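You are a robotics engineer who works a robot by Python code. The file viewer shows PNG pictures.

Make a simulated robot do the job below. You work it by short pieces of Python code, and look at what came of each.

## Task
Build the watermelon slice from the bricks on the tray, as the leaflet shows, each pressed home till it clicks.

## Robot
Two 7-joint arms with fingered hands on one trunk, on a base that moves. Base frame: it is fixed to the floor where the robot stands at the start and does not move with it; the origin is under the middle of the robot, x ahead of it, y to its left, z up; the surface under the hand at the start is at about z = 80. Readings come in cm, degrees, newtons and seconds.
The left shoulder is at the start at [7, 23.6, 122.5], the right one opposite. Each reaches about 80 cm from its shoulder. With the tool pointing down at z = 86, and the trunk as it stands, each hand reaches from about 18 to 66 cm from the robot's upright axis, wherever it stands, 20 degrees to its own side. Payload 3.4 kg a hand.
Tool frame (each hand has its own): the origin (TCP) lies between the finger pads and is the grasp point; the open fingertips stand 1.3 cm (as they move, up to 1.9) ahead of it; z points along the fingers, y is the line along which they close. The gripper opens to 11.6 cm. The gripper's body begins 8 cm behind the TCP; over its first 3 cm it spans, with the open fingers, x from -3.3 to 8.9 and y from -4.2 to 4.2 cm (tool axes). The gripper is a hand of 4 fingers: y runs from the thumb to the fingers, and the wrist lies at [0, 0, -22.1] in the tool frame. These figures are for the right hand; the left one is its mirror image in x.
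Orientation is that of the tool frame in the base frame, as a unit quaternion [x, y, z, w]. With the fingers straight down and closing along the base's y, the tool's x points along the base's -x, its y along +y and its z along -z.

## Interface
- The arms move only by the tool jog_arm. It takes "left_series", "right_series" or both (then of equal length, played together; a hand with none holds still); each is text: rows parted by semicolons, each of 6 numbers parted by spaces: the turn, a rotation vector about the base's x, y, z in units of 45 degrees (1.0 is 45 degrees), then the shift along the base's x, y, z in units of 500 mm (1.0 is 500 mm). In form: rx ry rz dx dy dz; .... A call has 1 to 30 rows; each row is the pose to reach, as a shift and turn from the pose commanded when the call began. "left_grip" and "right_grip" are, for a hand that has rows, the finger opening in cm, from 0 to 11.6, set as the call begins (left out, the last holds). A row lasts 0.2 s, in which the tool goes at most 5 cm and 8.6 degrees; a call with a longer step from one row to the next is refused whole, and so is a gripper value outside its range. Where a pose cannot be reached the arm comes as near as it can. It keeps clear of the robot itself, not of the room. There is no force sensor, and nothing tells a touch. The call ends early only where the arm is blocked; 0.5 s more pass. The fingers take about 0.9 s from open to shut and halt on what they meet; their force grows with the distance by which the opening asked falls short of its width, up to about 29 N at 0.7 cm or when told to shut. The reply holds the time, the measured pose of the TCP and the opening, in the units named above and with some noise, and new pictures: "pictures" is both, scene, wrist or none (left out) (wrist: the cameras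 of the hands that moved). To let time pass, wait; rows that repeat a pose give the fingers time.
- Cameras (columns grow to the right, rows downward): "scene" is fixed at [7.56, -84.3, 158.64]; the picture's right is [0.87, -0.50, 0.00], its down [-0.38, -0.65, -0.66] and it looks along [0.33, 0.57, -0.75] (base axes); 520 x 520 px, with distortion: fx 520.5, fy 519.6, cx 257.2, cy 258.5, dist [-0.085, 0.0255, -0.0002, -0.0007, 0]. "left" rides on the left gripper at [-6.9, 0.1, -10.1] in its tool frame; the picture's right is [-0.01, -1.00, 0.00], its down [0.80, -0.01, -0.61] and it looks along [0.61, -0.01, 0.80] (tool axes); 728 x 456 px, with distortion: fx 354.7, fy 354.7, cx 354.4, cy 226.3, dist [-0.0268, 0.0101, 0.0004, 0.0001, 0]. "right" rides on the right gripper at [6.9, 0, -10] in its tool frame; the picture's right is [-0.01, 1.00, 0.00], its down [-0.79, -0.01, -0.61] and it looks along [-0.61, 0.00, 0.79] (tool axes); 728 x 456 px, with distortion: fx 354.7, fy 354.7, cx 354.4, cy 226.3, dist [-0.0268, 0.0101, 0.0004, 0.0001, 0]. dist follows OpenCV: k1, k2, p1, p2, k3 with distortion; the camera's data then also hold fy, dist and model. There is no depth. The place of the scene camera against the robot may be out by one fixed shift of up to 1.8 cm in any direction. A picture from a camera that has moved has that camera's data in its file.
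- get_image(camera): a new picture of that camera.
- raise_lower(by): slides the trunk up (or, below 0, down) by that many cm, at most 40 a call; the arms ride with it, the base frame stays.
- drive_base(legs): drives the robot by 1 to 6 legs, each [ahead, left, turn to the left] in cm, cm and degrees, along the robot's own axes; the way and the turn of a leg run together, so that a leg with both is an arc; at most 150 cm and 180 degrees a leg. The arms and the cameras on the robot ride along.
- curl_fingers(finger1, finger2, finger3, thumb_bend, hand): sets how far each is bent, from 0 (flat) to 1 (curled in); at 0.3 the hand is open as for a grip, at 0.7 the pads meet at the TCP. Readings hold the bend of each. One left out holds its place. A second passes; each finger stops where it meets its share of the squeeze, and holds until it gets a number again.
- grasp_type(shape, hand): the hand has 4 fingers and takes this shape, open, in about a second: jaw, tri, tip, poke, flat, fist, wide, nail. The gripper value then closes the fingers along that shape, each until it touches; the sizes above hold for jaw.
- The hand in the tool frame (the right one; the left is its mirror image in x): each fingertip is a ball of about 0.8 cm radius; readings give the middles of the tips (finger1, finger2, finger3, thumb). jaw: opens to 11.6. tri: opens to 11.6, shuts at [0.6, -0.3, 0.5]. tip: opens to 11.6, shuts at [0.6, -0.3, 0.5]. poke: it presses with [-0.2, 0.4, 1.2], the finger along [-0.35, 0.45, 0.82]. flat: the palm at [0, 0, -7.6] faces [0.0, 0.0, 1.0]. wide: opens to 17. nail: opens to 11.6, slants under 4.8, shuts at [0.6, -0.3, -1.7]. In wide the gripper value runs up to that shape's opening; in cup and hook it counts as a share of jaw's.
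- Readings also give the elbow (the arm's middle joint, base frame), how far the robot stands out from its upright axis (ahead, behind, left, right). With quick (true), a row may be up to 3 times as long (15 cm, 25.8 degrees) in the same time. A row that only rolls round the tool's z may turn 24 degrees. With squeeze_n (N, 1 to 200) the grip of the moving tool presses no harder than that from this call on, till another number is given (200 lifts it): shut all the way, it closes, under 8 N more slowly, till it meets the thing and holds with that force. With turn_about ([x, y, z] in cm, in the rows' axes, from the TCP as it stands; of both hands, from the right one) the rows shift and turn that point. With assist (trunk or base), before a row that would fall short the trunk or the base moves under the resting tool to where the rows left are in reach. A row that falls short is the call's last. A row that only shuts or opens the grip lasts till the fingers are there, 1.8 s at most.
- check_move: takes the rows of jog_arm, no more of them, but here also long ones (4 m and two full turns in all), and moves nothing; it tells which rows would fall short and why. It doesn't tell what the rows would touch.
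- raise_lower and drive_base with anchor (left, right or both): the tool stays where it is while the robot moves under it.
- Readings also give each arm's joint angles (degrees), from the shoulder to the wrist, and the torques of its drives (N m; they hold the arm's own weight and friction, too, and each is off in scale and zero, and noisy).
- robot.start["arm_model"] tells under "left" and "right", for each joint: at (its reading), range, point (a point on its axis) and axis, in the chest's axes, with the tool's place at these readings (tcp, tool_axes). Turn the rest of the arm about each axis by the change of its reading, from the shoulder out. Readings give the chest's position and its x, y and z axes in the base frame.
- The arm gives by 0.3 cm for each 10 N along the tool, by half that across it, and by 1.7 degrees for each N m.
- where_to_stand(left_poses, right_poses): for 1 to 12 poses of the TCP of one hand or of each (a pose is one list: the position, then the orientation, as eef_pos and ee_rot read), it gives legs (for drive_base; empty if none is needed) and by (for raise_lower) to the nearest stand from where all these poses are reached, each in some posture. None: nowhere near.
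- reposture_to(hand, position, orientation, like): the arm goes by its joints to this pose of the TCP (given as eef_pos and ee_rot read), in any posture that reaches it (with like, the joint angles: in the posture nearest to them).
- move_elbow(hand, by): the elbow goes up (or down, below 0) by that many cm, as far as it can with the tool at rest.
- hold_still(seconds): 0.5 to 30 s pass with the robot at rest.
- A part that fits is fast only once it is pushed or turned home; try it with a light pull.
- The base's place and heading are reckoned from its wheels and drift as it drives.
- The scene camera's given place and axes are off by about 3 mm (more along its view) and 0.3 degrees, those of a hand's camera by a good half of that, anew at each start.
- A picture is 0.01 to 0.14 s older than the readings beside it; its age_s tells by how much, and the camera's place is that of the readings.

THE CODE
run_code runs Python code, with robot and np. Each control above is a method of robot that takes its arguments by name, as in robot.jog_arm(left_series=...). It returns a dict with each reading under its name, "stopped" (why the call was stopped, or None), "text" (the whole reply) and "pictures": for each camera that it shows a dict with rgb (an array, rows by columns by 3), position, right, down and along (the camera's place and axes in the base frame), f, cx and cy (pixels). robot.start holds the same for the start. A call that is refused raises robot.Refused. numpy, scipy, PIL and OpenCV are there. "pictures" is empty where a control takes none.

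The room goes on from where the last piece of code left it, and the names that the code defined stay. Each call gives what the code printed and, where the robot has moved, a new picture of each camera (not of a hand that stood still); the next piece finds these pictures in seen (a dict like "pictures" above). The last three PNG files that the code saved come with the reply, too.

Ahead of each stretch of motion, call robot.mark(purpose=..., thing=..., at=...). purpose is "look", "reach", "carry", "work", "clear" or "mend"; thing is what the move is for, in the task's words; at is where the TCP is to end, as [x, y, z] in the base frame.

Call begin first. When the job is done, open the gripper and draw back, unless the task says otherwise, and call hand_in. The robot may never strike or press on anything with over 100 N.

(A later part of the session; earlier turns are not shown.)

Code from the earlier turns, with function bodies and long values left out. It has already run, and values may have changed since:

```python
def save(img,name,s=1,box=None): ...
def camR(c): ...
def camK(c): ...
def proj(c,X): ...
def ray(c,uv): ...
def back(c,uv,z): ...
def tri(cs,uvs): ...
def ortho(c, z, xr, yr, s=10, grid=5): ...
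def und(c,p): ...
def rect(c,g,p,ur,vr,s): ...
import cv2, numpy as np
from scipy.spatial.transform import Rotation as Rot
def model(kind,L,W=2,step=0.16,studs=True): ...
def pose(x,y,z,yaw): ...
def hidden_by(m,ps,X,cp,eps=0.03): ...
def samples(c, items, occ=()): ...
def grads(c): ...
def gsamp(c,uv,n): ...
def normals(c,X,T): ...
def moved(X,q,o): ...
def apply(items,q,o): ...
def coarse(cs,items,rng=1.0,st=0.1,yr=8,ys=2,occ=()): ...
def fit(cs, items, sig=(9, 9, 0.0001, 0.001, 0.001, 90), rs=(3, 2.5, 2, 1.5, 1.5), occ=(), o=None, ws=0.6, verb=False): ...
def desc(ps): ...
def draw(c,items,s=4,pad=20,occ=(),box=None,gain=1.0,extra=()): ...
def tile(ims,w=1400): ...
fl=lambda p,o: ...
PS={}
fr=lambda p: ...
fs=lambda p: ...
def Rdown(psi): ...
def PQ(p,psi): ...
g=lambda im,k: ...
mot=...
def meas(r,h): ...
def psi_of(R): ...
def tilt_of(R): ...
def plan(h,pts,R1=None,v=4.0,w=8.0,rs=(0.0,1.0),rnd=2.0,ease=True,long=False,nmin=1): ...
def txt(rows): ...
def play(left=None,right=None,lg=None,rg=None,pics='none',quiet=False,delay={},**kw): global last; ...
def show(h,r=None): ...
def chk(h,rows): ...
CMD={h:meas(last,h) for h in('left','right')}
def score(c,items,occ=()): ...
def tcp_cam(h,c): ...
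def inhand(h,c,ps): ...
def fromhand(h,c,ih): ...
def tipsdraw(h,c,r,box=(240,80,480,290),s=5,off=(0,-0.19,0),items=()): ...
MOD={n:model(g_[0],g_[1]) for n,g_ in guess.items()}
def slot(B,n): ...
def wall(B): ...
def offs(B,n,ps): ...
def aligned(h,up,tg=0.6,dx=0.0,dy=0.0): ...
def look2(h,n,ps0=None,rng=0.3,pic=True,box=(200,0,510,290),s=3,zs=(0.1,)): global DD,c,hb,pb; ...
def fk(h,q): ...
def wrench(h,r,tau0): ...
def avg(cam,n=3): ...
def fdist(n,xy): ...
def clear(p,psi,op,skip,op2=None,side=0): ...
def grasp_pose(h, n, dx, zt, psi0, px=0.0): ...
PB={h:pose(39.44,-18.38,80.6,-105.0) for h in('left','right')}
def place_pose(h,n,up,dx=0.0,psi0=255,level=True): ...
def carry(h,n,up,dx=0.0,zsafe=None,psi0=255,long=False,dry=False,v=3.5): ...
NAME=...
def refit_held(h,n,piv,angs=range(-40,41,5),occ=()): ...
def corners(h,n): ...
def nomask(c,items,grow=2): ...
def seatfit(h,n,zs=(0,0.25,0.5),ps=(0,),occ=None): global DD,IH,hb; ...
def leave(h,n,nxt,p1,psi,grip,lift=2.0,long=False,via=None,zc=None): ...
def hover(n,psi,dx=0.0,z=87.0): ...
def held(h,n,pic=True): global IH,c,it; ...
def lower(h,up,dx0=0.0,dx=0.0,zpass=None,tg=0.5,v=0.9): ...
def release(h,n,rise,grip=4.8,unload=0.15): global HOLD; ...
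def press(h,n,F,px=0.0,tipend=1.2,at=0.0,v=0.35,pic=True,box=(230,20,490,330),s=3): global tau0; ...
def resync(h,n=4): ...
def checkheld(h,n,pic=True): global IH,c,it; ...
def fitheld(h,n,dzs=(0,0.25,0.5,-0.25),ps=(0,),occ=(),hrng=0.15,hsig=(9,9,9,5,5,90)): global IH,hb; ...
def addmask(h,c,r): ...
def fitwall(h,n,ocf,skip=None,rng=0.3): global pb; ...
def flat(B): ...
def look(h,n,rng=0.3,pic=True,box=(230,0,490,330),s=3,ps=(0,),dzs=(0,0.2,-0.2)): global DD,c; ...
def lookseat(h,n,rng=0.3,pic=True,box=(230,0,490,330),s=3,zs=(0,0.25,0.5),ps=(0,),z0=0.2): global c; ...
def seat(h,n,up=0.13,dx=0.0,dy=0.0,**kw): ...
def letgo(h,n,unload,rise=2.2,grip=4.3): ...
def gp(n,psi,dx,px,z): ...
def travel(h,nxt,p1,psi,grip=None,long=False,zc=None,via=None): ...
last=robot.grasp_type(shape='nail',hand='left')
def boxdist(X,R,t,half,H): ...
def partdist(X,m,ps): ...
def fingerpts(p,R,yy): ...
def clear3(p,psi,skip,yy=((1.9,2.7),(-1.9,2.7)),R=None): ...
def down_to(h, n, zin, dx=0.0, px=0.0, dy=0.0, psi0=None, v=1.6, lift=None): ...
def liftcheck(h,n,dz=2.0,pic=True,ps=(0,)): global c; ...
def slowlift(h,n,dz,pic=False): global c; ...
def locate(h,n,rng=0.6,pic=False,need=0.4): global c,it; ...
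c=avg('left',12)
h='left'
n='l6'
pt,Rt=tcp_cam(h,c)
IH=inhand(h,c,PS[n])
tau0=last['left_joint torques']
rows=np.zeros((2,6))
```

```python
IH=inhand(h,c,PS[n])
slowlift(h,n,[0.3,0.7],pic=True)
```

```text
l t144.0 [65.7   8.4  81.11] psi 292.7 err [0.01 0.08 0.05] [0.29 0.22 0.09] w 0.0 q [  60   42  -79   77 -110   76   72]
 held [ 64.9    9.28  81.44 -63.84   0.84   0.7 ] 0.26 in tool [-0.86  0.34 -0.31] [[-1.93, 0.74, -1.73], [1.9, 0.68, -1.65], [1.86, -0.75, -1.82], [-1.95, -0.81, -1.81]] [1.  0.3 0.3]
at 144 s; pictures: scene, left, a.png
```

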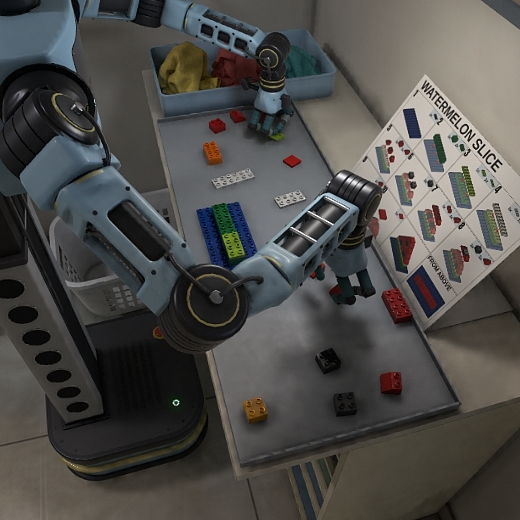

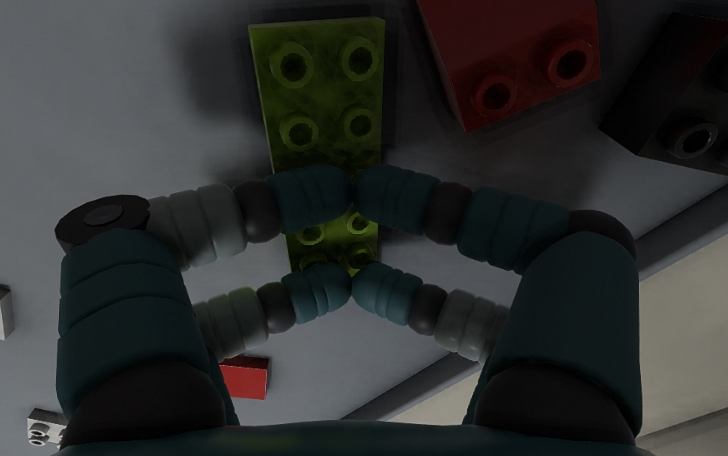

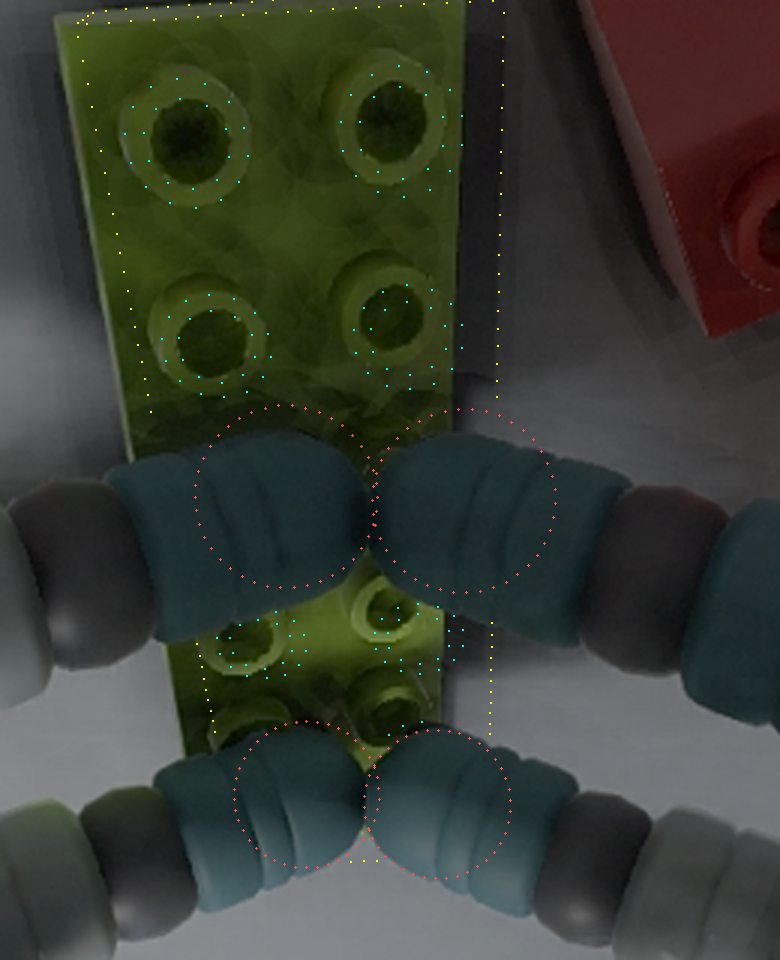

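```python
c=avg(h,6);addmask(h,c,last);pt,Rt=tcp_cam(h,c);res=[]
for roll in(-30,-20,-10,0,10,20,30):
  for z in(0,0.3,0.6):
    b=[(MOD[n],fromhand(h,c,(IH[0],np.array([-0.86,0.7,z]))))]
    b=apply(b,np.r_[0,0,0,np.radians(roll)*Rt[:,0]],b[0][1][1]+[0,0,0.64])
    b=coarse([c],b,rng=0.5,st=0.08,yr=4,ys=1);b,i1=fit([c],b,sig=(9,9,9,30,30,90));res.append((i1['good'],roll,z,b))
res.sort(key=lambda r:-r[0])
for r in res[:5]:
    ih=inhand(h,c,r[3][0][1]);print(r[:3],desc(r[3][0][1]),ih[1].round(2),Rot.from_matrix(ih[0]).as_euler('xyz',degrees=True).round(1))
hb=res[0][3]
save(tipsdraw(h,c,last,box=(230,0,490,340),s=3,off=(0,0,0),items=hb),'a.png')
```

```text
(0.54, -20, 0) [ 64.43   9.02  81.12 -66.11   0.93 -18.46] [-0.8   0.87  0.  ] [161.7  -0.8  -1.2]
(0.54, -20, 0.3) [ 64.43   9.02  81.12 -66.11   0.95 -18.4 ] [-0.8   0.87  0.01] [161.7  -0.8  -1.2]
(0.45, -10, 0) [ 64.44   9.03  81.14 -65.81   1.27 -16.98] [-0.81  0.86 -0.02] [163.1  -1.1  -1.5]
(0.37, -30, 0) [ 64.45   9.02  81.15 -66.06   0.16 -25.71] [-0.8   0.85 -0.03] [154.4   0.   -1.2]
(0.36, -30, 0.3) [ 64.35   8.97  80.87 -66.5    2.12 -20.75] [-0.78  0.97  0.26] [159.4  -2.   -0.8]
at 144 s; pictures: a.png
```

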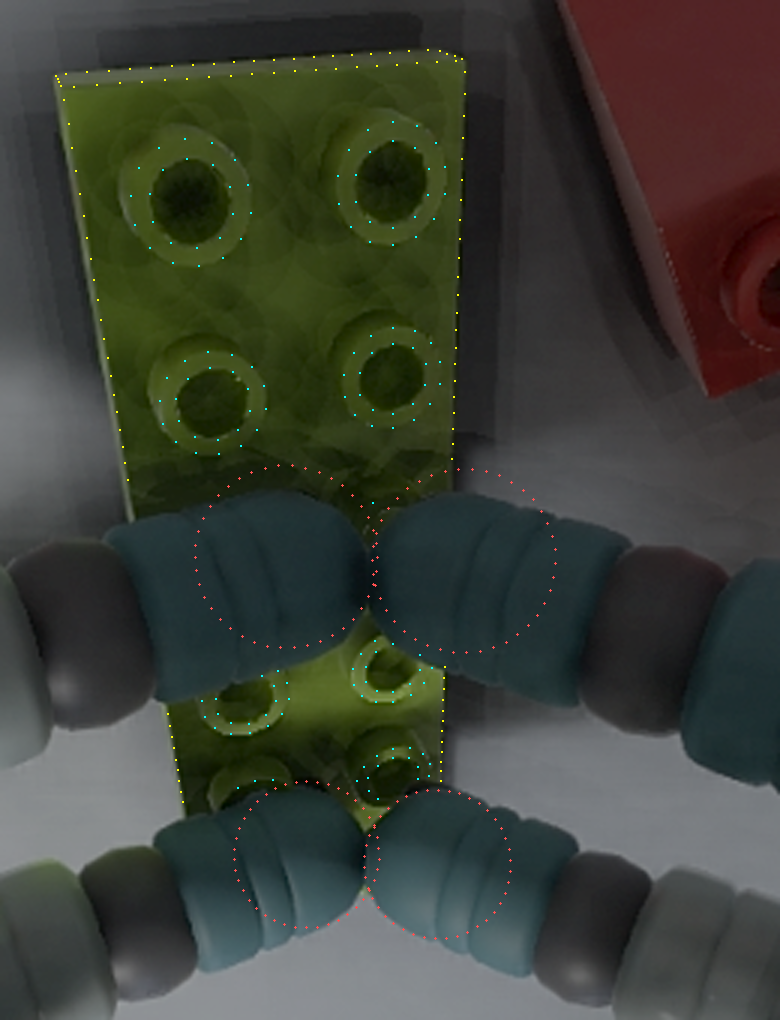

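```python
IH=inhand(h,c,hb[0][1]);IH0=IH
def fitfree(h,n,rolls=(0,),zs=(0,),rng=0.3,pic=True,box=(230,0,490,340),occ=()):
    global hb,IH
    pt,Rt=tcp_cam(h,c);res=[]
    for roll in rolls:
        for z in zs:
            b=[(MOD[n],fromhand(h,c,(IH[0],IH[1]+[0,0,z])))]
            b=apply(b,np.r_[0,0,0,np.radians(roll)*Rt[:,0]],b[0][1][1]+[0,0,0.64])
            b=coarse([c],b,rng=rng,st=0.07,yr=3,ys=1,occ=occ);b,i1=fit([c],b,sig=(9,9,9,30,30,90),occ=occ);res.append((i1['good'],b))
    res.sort(key=lambda r:-r[0]);hb=res[0][1];IH=inhand(h,c,hb[0][1])
    print(' free',res[0][0],desc(hb[0][1]),'in tool',IH[1].round(2),Rot.from_matrix(IH[0]).as_euler('xyz',degrees=True).round(1),last[h+'_fingertips'])
    if pic: save(tipsdraw(h,c,last,box=box,s=3,off=(0,0,0),items=hb),'a.png')
robot.mark(purpose='carry',thing=NAME[n],at=(CMD[h][0]+[0,0,1.0]).round(1).tolist())
rows=np.zeros((3,6));rows[:,5]=np.array([0.25,0.6,1.0])/50;play(left=rows)
c=avg(h,4);addmask(h,c,last);fitfree(h,n,rolls=(0,18,-10),zs=(0,0.7,1.4))
```

```text
l t145.1 [65.64  8.23 82.14] psi 292.7 err [-0.05 -0.09  0.08] [0.29 0.22 0.09] w 0.0 q [  61   42  -79   79 -109   77   72]
 free 0.56 [ 64.71   9.13  80.53 -68.42   0.33  -0.81] in tool [-0.84  0.59  1.56] [179.4  -0.2   1. ] [[-1.85, 0.56, -1.8], [1.91, 0.47, -1.97], [1.85, -0.53, -1.89], [-1.92, -0.52, -1.82]]
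at 145 s; pictures: scene, left, a.png
```

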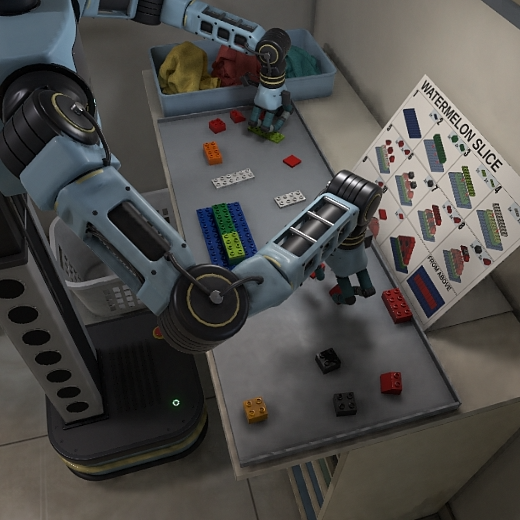

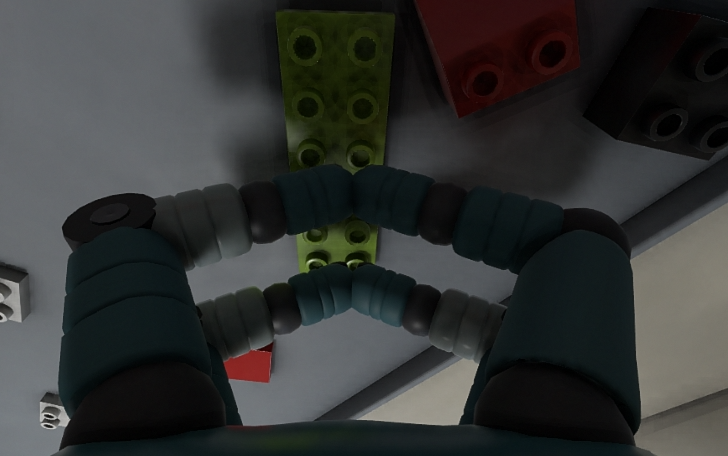

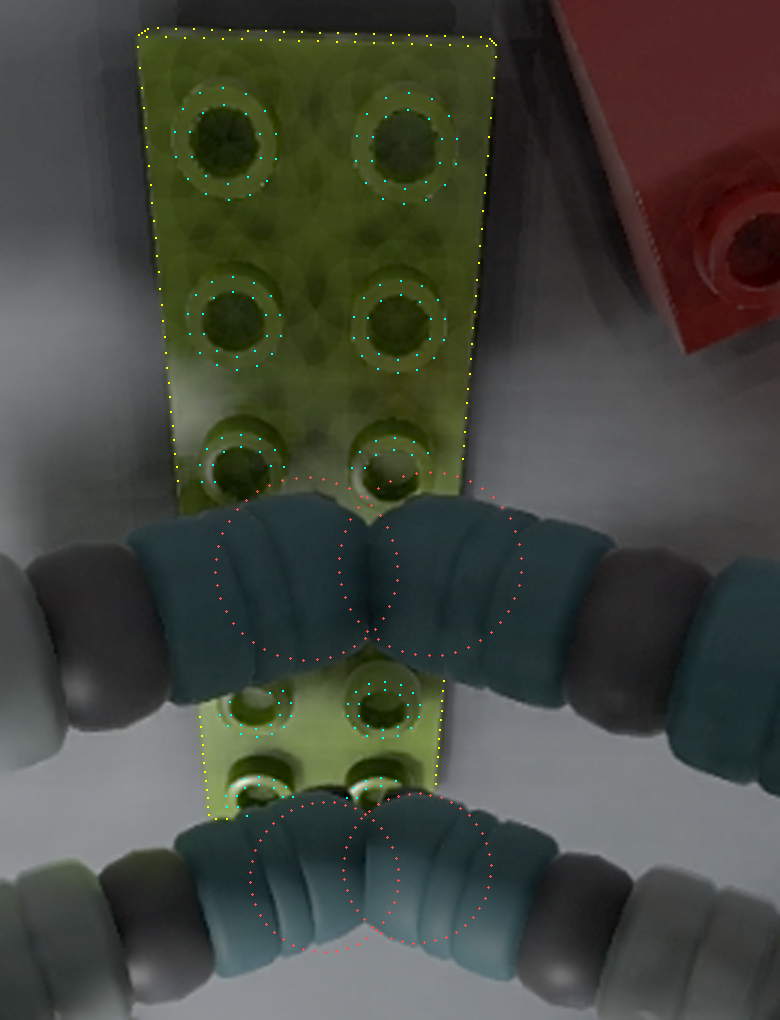

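```python
locate(h,n) if False else None
PS[n]=flat(hb[0][1]); print(desc(PS[n]))
pt,Rt=tcp_cam(h,c);R,t=PS[n];y=desc(PS[n])[3];psi=y%360;Rg=Rdown(psi)
tgt=t-Rg@[-1.6,0,0.25];pc=CMD[h][0]+tgt-pt;print(clear3(tgt,psi,n))
Rc=Rot.from_euler('z',psi-psi_of(Rt),degrees=True).as_matrix()@CMD[h][1]
robot.mark(purpose='mend',thing=NAME[n],at=tgt.round(1).tolist())
play(left=plan(h,[pc+[0,0,0.7],pc],Rc,v=0.6,rs=(0,0.5),rnd=0.5),lg=2.3,squeeze_n=20)
tau0=last['left_joint torques'];print(last['left_fingertips'])
locate(h,n);print(Rot.from_matrix(inhand(h,c,PS[n])[0]).as_euler('xyz',degrees=True).round(1))
save(tipsdraw(h,c,last,box=(230,60,490,340),s=4,off=(0,0,0),items=[(MOD[n],PS[n])]),'a.png')
```

```text
[ 64.71   9.13  80.53 -68.42   0.     0.  ]
[(6.0, 't'), (4.8, 'k3'), (5.7, 's8'), (1.4, 's8')]
l t146.1 [65.3   7.27 80.89] psi 291.6 err [-0.1  -0.11  0.14] [ 0.26  0.38 -0.02] w 2.24 q [  60   40  -80   77 -110   76   72]
[[-1.86, 1.92, -1.73], [1.83, 1.9, -1.62], [1.92, -1.83, -1.75], [-1.88, -1.99, -1.71]]
l6 [ 64.74   9.19  80.68 -68.38] 0.52 in tool [-1.67 -0.04  0.26] cam-cmd [-0.08  0.23  0.18]
[-179.7    0.1    0.1]
at 146 s; pictures: scene, left, a.png
```

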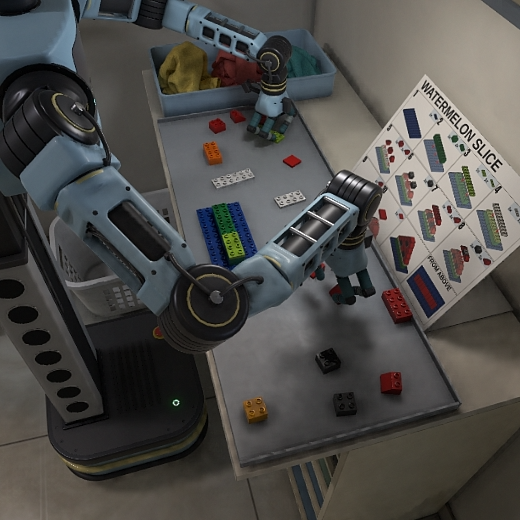

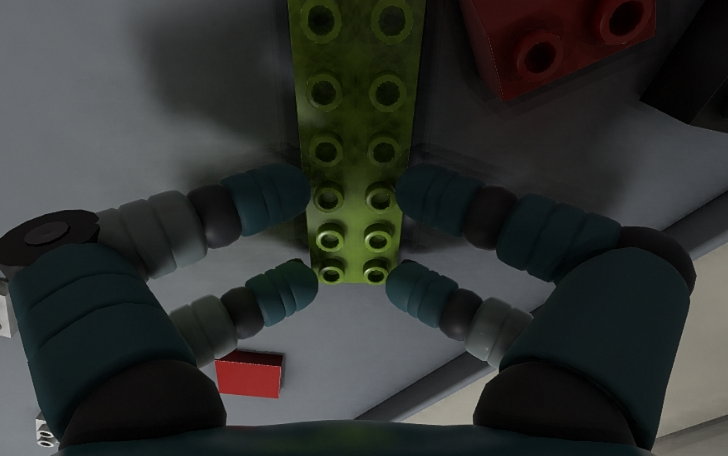

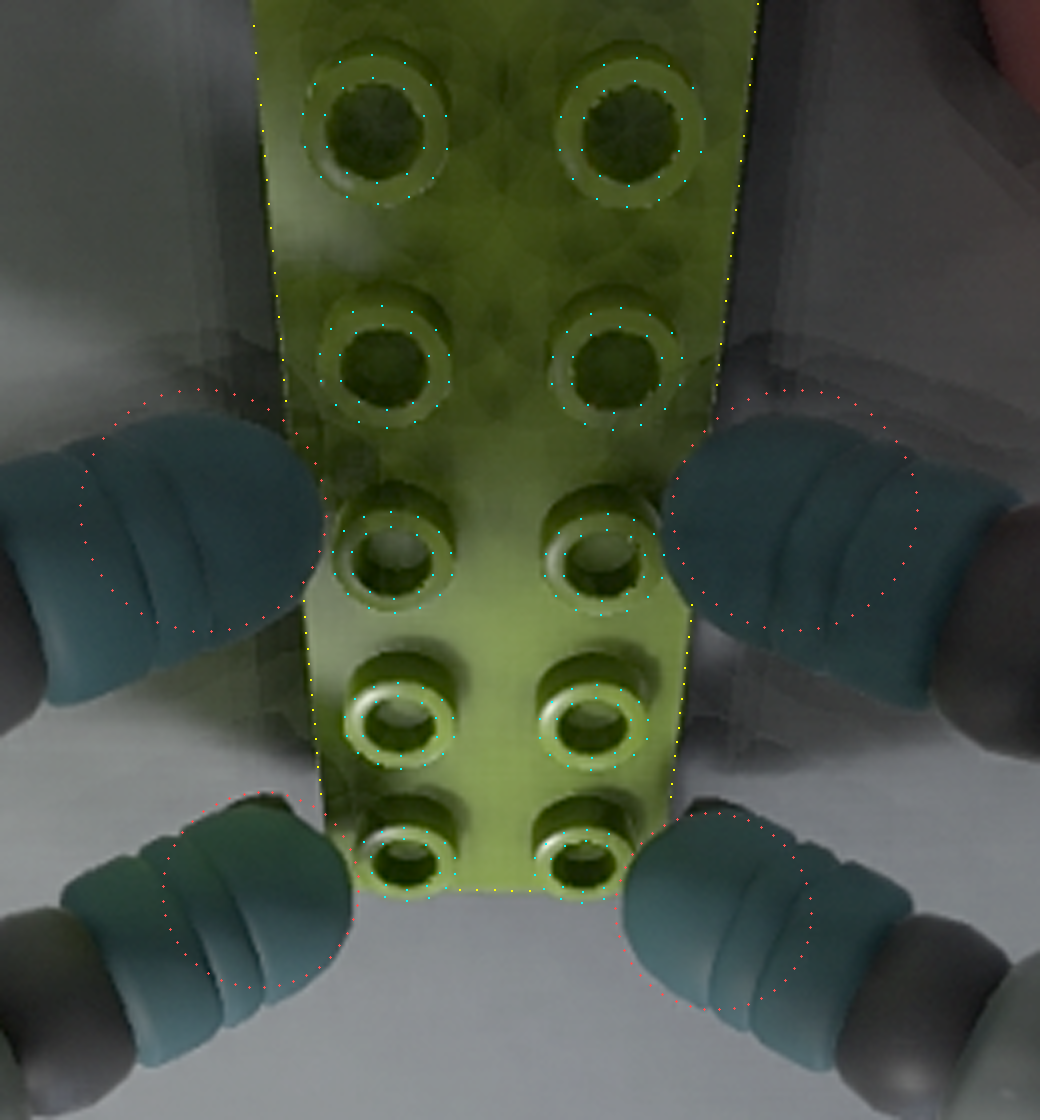

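```python
def step(h,n,dz,g=None,sq=None,nrow=2,pic=False):
    rows=np.zeros((nrow,6));rows[:,5]=np.linspace(0,dz,nrow+1)[1:]/50
    kw={} if sq is None else {'squeeze_n':sq}
    play(**{h:rows,h[0]+'g':g},**kw);print('  F',wrench(h,last,tau0)[0])
    global c
    c=avg(h,3);addmask(h,c,last);fitfree(h,n,zs=(0,dz*0.5,dz),pic=pic,box=(230,60,490,340))
IH=inhand(h,c,PS[n])
step(h,n,-0.8,nrow=3)
step(h,n,-0.5,pic=True)
```

```text
l t146.9 [65.4   7.45 80.22] psi 291.6 err [-0.    0.07  0.27] [ 0.29  0.22 -0.02] w 2.35 q [  60   40  -80   76 -110   75   71]
  F [-0.5  1.   3.7]
 free 0.51 [ 64.6    9.11  80.63 -68.3    0.15   0.03] in tool [-1.64  0.01 -0.38] [-179.7   -0.1    0.1] [[-1.92, 1.97, -1.72], [1.84, 2.04, -1.78], [1.84, -2.04, -1.77], [-1.88, -1.99, -1.71]]
l t147.6 [65.32  7.42 79.9 ] psi 291.6 err [-0.08  0.04  0.45] [ 0.29  0.22 -0.02] w 2.49 q [  59   40  -80   75 -111   75   71]
  F [ 0.2  1.8 10. ]
 free 0.5 [ 64.7    9.22  80.65 -68.33   0.36   0.13] in tool [-1.63  0.01 -0.59] [-179.8   -0.2    0.1] [[-1.93, 2.03, -1.83], [1.84, 2.04, -1.78], [1.84, -2.04, -1.77], [-1.88, -1.99, -1.71]]
at 148 s; pictures: scene, left, a.png
```

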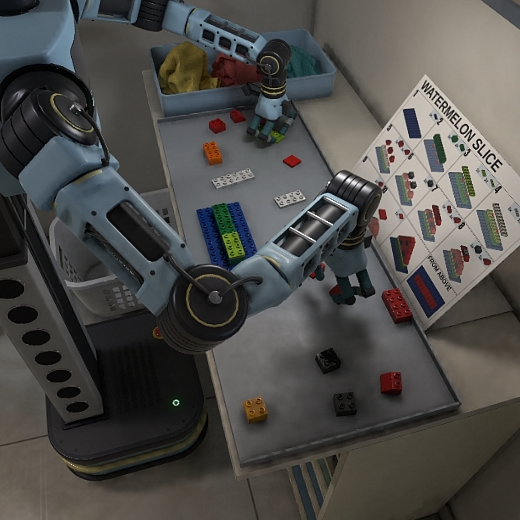

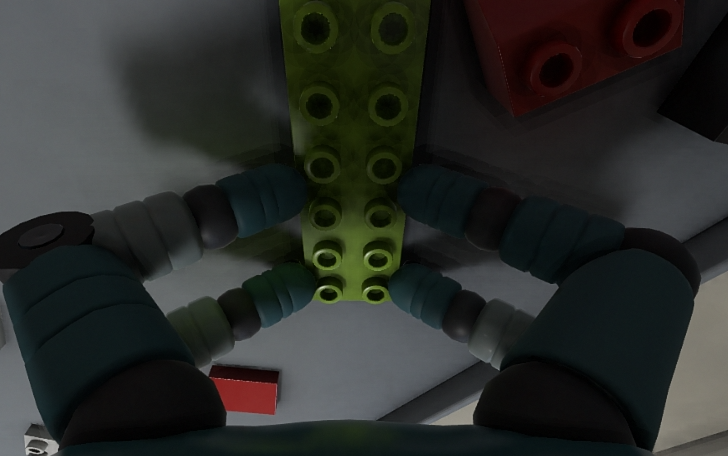

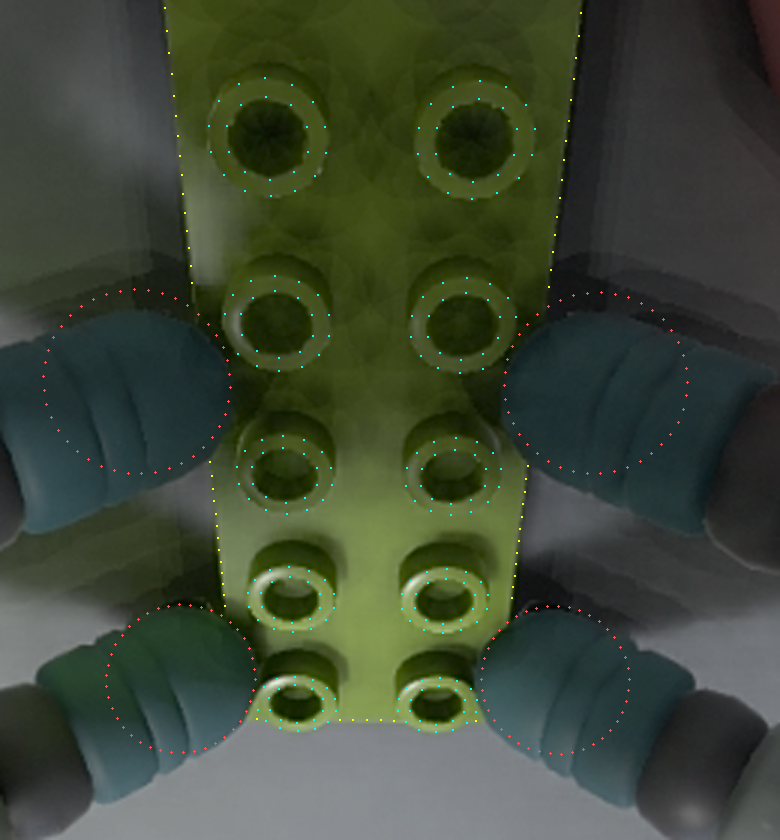

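```python
step(h,n,-0.15,g=1.55,sq=14,pic=True)
```

```text
l t148.8 [65.32  7.41 79.9 ] psi 291.8 err [-0.08  0.03  0.6 ] [0.16 0.03 0.14] w 2.3 q [  59   39  -80   75 -111   75   71]
  F [-0.6  2.7 15.6]
 free 0.51 [ 64.58   9.18  80.54 -68.68   0.32  -0.05] in tool [-1.64 -0.02 -0.61] [-179.9   -0.3    0.4] [[-1.92, 1.68, -2.02], [1.9, 1.68, -1.91], [1.93, -1.83, -2.03], [-1.86, -1.75, -1.91]]
at 149 s; pictures: scene, a.png
```

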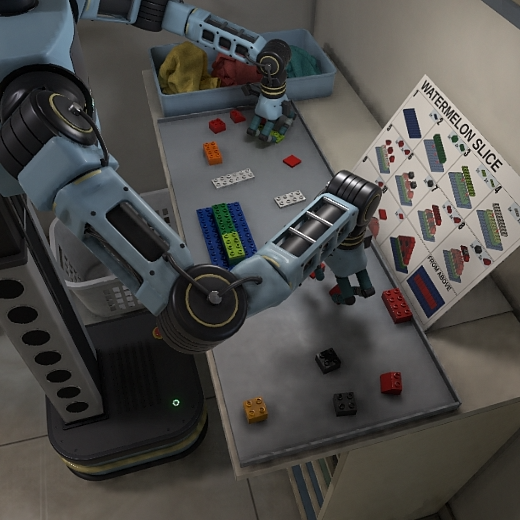

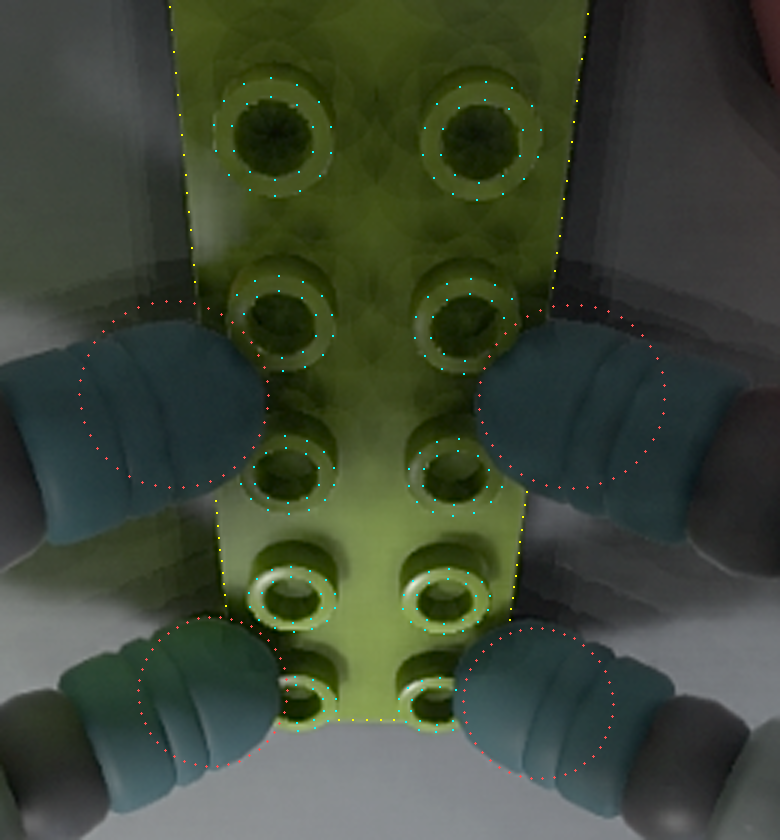

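```python
robot.mark(purpose='carry',thing=NAME[n],at=(CMD[h][0]+[0,0,1.8]).round(1).tolist())
rows=np.zeros((4,6));rows[:,5]=np.array([0.4,0.8,1.3,1.8])/50
play(left=rows,squeeze_n=6);print(wrench(h,last,tau0)[0])
c=avg(h,3);addmask(h,c,last);fitfree(h,n,zs=(0,0.4,1.2),box=(230,60,490,340))
```

```text
l t150.2 [65.38  7.49 81.06] psi 291.8 err [-0.02  0.11 -0.04] [0.16 0.03 0.14] w 1.57 q [  60   41  -79   78 -110   76   72]
[-0.7  0.9  0.3]
 free 0.32 [ 64.78   8.98  80.63 -68.67   0.41   0.29] in tool [-1.36 -0.06  0.45] [-179.6   -0.2    0.4] [[-1.95, 1.56, -1.76], [1.85, 1.47, -1.83], [1.95, -1.62, -1.79], [-1.88, -1.56, -1.72]]
at 152 s; pictures: scene, left, a.png
```

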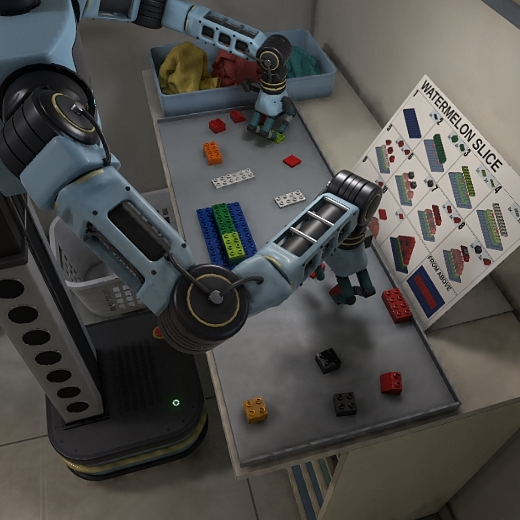

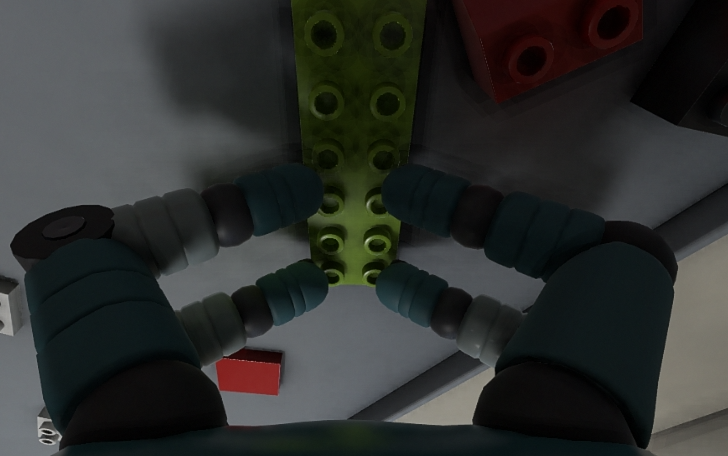

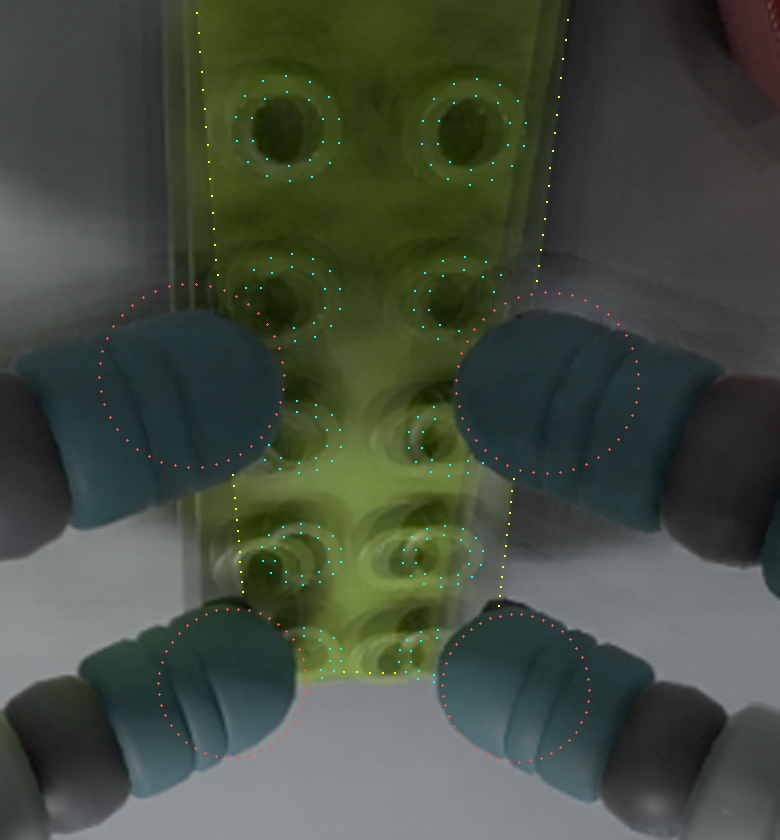

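```python
PS[n]=flat(hb[0][1]);locate(h,n)
def Rp(psi,a): return Rdown(psi)@Rot.from_euler('y',a,degrees=True).as_matrix()
def ballto(h,n,H,a,bx,px=0.0,psi0=None,bz=-1.75,dy=0.0):
    # commanded pose that puts the middle of the pair at tool x=bx over point px of the part, H above its underside
    pt,Rt=tcp_cam(h,c);R,t=PS[n];y=desc(PS[n])[3];per=90 if(MOD[n]['L']==2 and MOD[n]['kind']!='slope') else 180
    ps=psi_of(Rt) if psi0 is None else psi0;psi=y+per*np.round((ps-y)/per);Rg=Rp(psi,a)
    tgt=t+Rdown(psi)@[px,dy,-H]-Rg@[bx,0,bz]
    return CMD[h][0]+tgt-pt,Rg@Rt.T@CMD[h][1],tgt
def ballrel(h,n,ps=None):
    pt,Rt=tcp_cam(h,c);R,t=ps or PS[n]
    return [(R.T@(pt+Rt@np.array(f)-t)).round(2).tolist() for f in last[h+'_fingertips']]
pc,Rc,tgt=ballto(h,n,1.95,14,-1.85)
rows=plan(h,[pc],Rc,v=0.8,w=5);print(len(rows),chk(h,rows))
# the placing pose
Bw=PB['left'] if 'left' in PB else PB['right'];Rs,ts=slot(Bw,n);Rg=Rp(255.6,14);pp=ts+[0,0,1.5]-Rg@[-1.85,0,-1.75]
print(chk(h,plan(h,[pp+[0,0,4],pp],Rg,v=12,w=20)))
robot.mark(purpose='mend',thing=NAME[n],at=tgt.round(1).tolist())
play(left=rows,lg=2.3,squeeze_n=14);tau0=last['left_joint torques']
locate(h,n);print(ballrel(h,n))
save(tipsdraw(h,c,last,box=(230,0,490,340),s=3,off=(0,0,0),items=[(MOD[n],PS[n])]),'a.png')
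```

```text
l6 [ 64.79   8.98  80.59 -68.72] 0.48 in tool [-1.34 -0.06  0.47] cam-cmd [-0.17  0.33 -0.05]
3 every row is in reach
left fingertips at the last pose, as now bent (base frame): [[63.5, 8.1, 82.7], [64.8, 4.6, 83.5], [67.8, 5.8, 83.5], [66.5, 9.2, 82.6]]
every row is in reach
left fingertips at the last pose, as now bent (base frame): [[38.4, -15.0, 84.8], [37.5, -18.6, 85.6], [40.6, -19.4, 85.6], [41.5, -15.8, 84.7]]
l t152.9 [65.76  6.63 81.52] psi 291.2 err [-0.    0.04  0.18] [ 0.24 -0.13  0.16] w 2.34 q [  55   49  -75   85 -107   63   68]
l6 [ 64.81   8.86  80.63 -68.83] 0.49 in tool [-2.34  0.01  0.23] cam-cmd [-0.15  0.21  0.08]
[[0.05, -2.06, 1.99], [3.7, -2.06, 2.83], [3.56, 1.86, 2.9], [-0.07, 1.96, 2.03]]
at 153 s; pictures: scene, left, a.png
```

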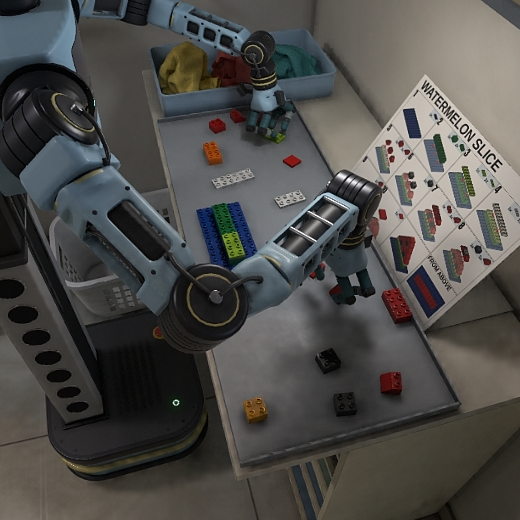

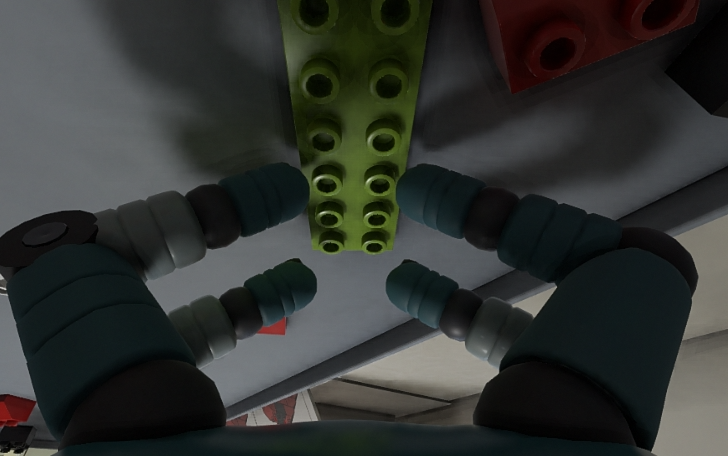

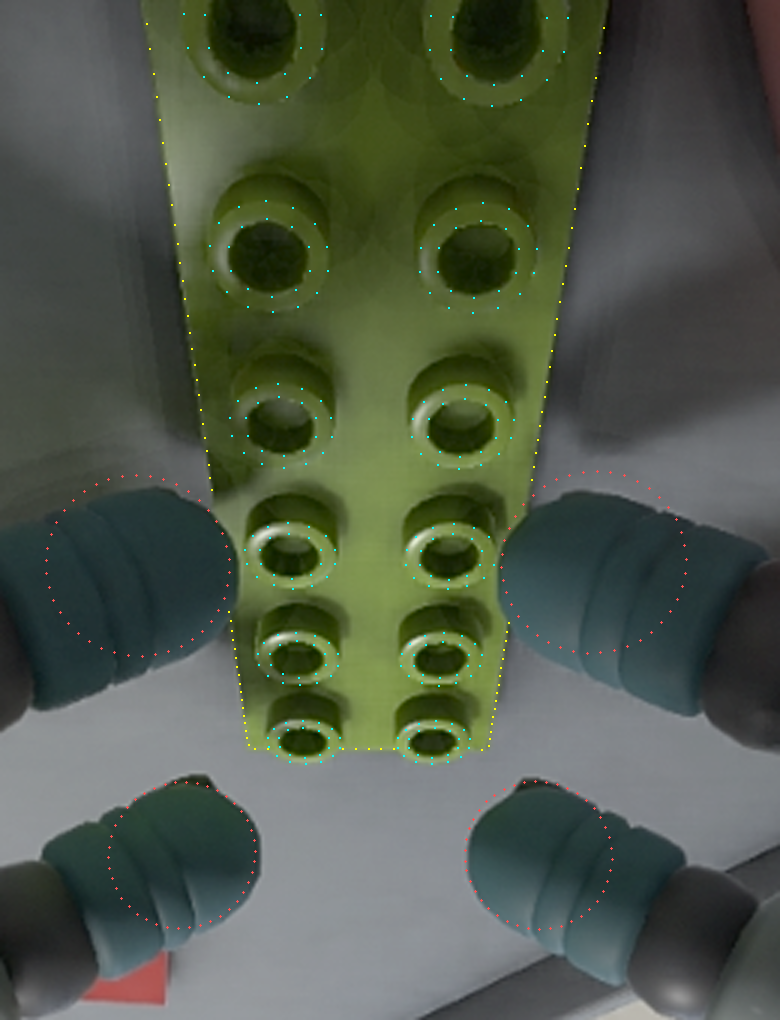

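```python
IH=inhand(h,c,PS[n])
step(h,n,-1.05,nrow=3);print(ballrel(h,n,hb[0][1]))
step(h,n,-0.1,g=1.55,sq=14,pic=True);print(ballrel(h,n,hb[0][1]))
```

```text
l t153.8 [65.83  6.59 80.6 ] psi 291.2 err [0.07 0.   0.31] [ 0.33 -0.19  0.17] w 2.4 q [  54   48  -75   84 -107   62   68]
  F [-0.5  0.7  4.6]
 free 0.36 [ 64.83   9.09  80.77 -68.98  -0.73  -0.11] in tool [-2.21 -0.01 -0.64] [179.5 -13.2   0.2] [[-1.94, 2.04, -1.74], [1.94, 2.06, -1.63], [1.82, -1.86, -1.72], [-1.89, -2.02, -1.78]]
[[0.01, -2.05, 1.12], [3.81, -2.07, 1.9], [3.67, 1.85, 1.99], [0.04, 2.01, 1.2]]
l t155.4 [65.82  6.58 80.6 ] psi 291.0 err [ 0.06 -0.01  0.41] [ 0.89 -0.03 -0.01] w 1.2 q [  54   48  -75   83 -107   62   68]
  F [-1.7  0.7  9. ]
 free 0.17 [ 65.12   9.01  80.71 -68.07  -0.26  -0.46] in tool [-2.09 -0.25 -0.66] [179.4 -13.2  -0.9] [[-1.85, 1.1, -2.11], [1.85, 1.08, -1.98], [1.99, -1.09, -1.99], [-1.79, -1.18, -1.99]]
[[-0.11, -1.36, 1.45], [3.52, -1.41, 2.17], [3.68, 0.76, 2.24], [0.01, 0.92, 1.38]]
at 155 s; pictures: scene, left, a.png
```

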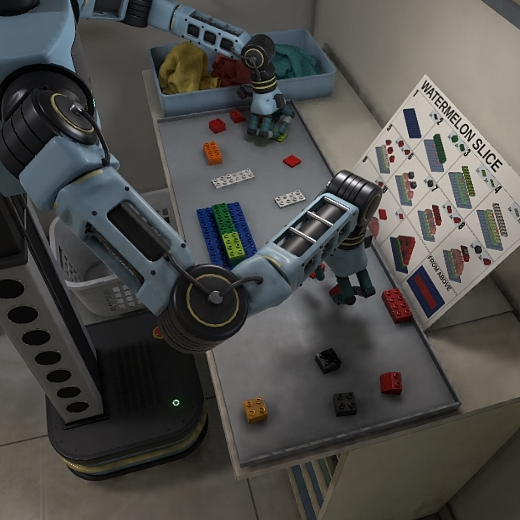

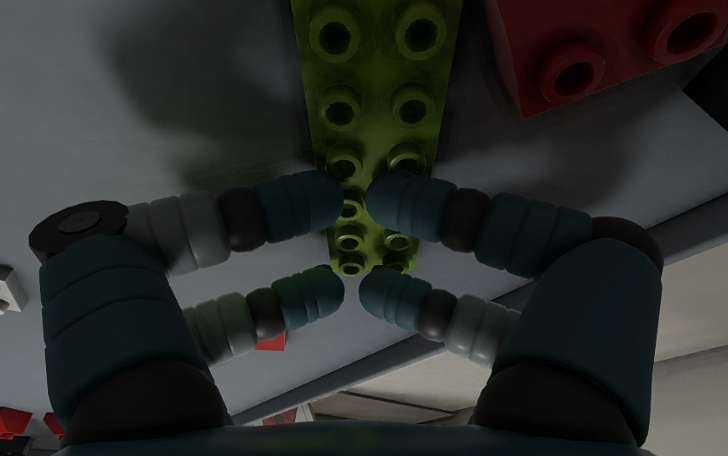

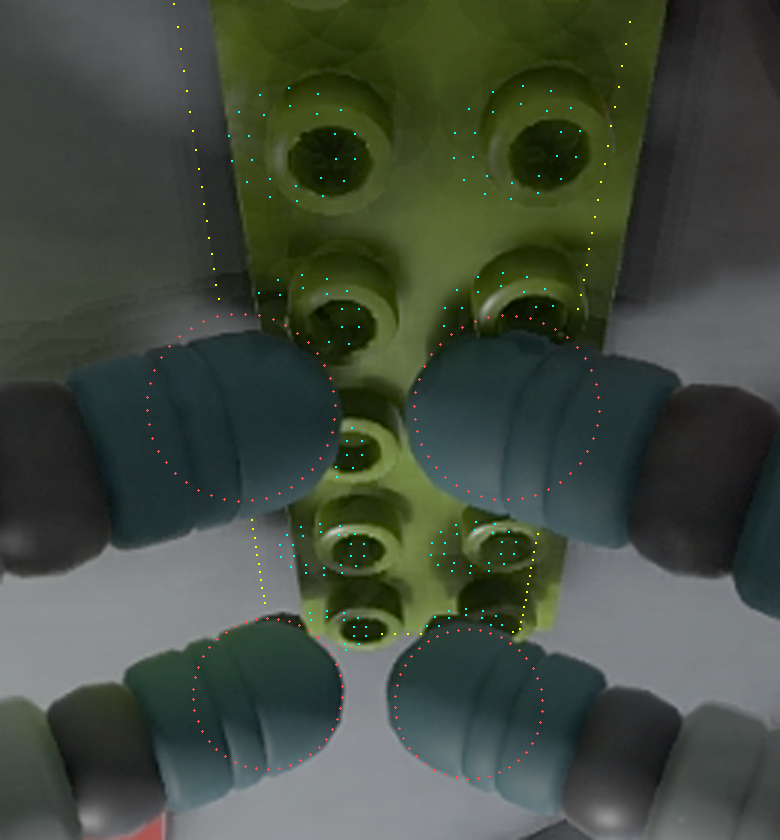

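```python
IH=(IH[0],IH[1]+[0,-0.35,0]);c=avg(h,5);addmask(h,c,last)
fitfree(h,n,rolls=(0,5,-5,10,-10),zs=(0,0.15),box=(230,0,490,340));print(ballrel(h,n,hb[0][1]),last['left_bend'])
```

```text
free 0.47 [ 65.47   9.02  80.65 -66.62   0.45   0.24] in tool [-2.   -0.58 -0.58] [-179.5  -13.9   -2.4] [[-1.85, 1.1, -2.11], [1.85, 1.08, -1.98], [1.99, -1.09, -1.99], [-1.79, -1.18, -1.99]]
[[-0.29, -1.67, 1.52], [3.33, -1.79, 2.29], [3.55, 0.37, 2.33], [-0.11, 0.61, 1.42]] [0.74, 0.74, 0.74, 0.48]
at 155 s; pictures: a.png
```

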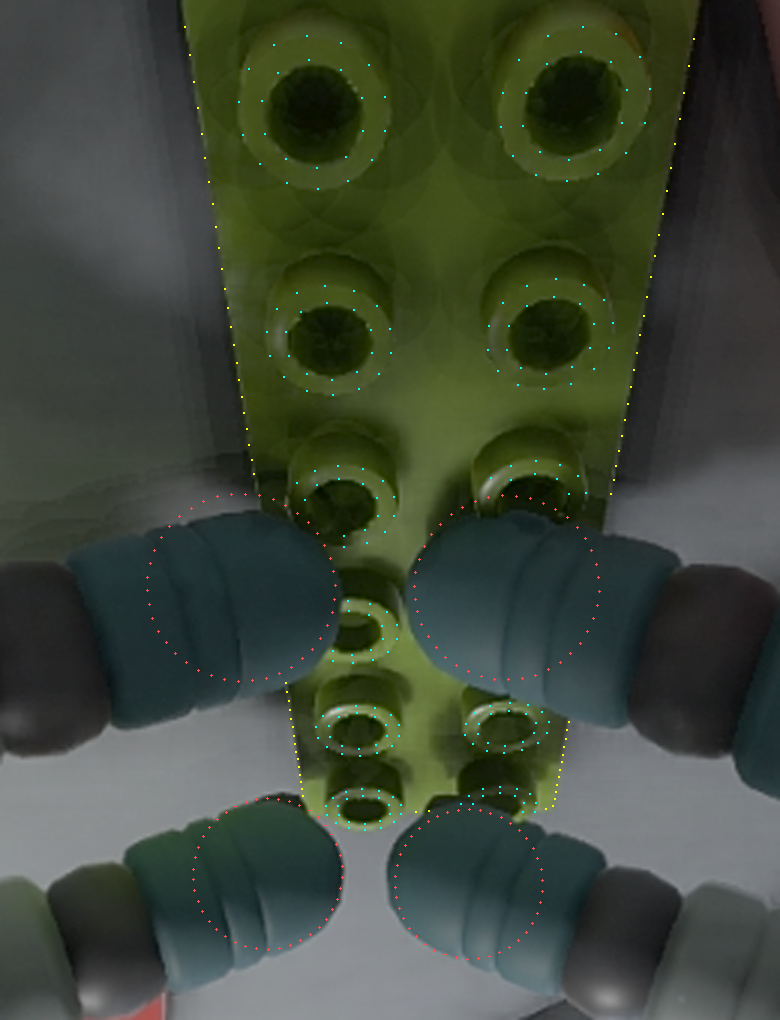

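```python
PS[n]=flat(hb[0][1])
robot.mark(purpose='mend',thing=NAME[n],at=(CMD[h][0]+[0,0,1.4]).round(1).tolist())
rows=np.zeros((3,6));rows[:,5]=np.array([0.4,0.9,1.4])/50;play(left=rows,squeeze_n=1)
print(last['left_fingertips']);locate(h,n);print(ballrel(h,n))
```

```text
l t156.6 [65.8   6.41 81.72] psi 291.3 err [ 0.04 -0.18  0.13] [ 0.4  -0.09  0.23] w 1.62 q [  55   49  -75   85 -107   63   68]
[[-1.93, 1.68, -1.74], [1.83, 1.58, -1.83], [1.95, -1.6, -1.69], [-1.74, -1.59, -1.75]]
l6 [ 64.84   8.6   80.6  -73.33] 0.5 in tool [-2.2   0.05  0.46] cam-cmd [-0.14  0.15 -0.  ]
[[-0.14, -1.66, 2.19], [3.46, -1.26, 3.19], [3.35, 1.92, 3.1], [-0.23, 1.62, 2.26]]
at 157 s; pictures: scene, left
```

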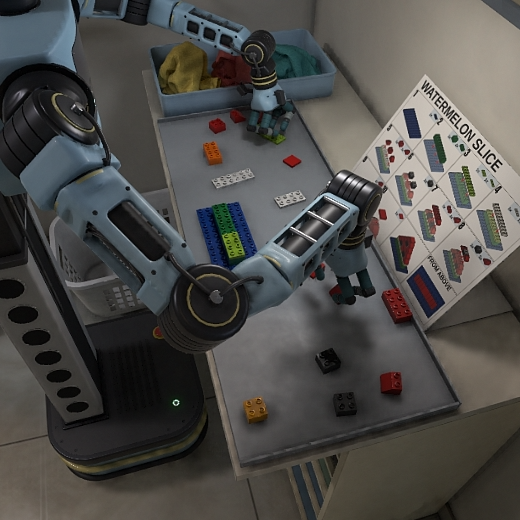

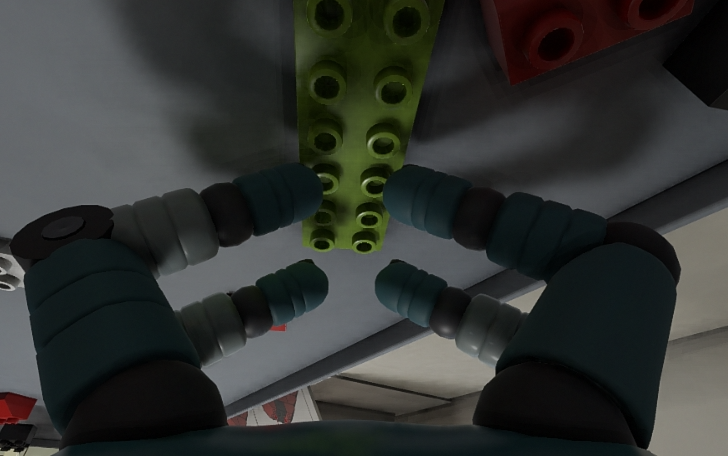

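```python
pc,Rc,tgt=ballto(h,n,1.40,14,-1.85,px=-0.05)
rows=plan(h,[pc+[0,0,0.75],pc+[0,0,0.7],pc],Rc,v=0.25,w=3,rs=(0,0.25),rnd=0.05,ease=False)
play(left=rows,lg=2.35,squeeze_n=10)
locate(h,n);print(ballrel(h,n),wrench(h,last,tau0)[0])
save(tipsdraw(h,c,last,box=(230,0,490,340),s=3,off=(0,0,0),items=[(MOD[n],PS[n])]),'a.png')
```

```text
l t158.1 [65.57  6.37 80.82] psi 286.6 err [-0.04 -0.    0.06] [ 0.33 -0.28  0.21] w 2.4 q [  54   48  -75   83 -106   63   62]
l6 [ 64.82   8.66  80.68 -73.44] 0.51 in tool [-2.05  0.08 -0.31] cam-cmd [-0.13  0.32  0.12]
[[-0.18, -1.89, 1.42], [3.5, -1.94, 2.38], [3.53, 2.04, 2.28], [-0.15, 2.15, 1.5]] [-1.3  0.9  1.6]
at 158 s; pictures: scene, left, a.png
```

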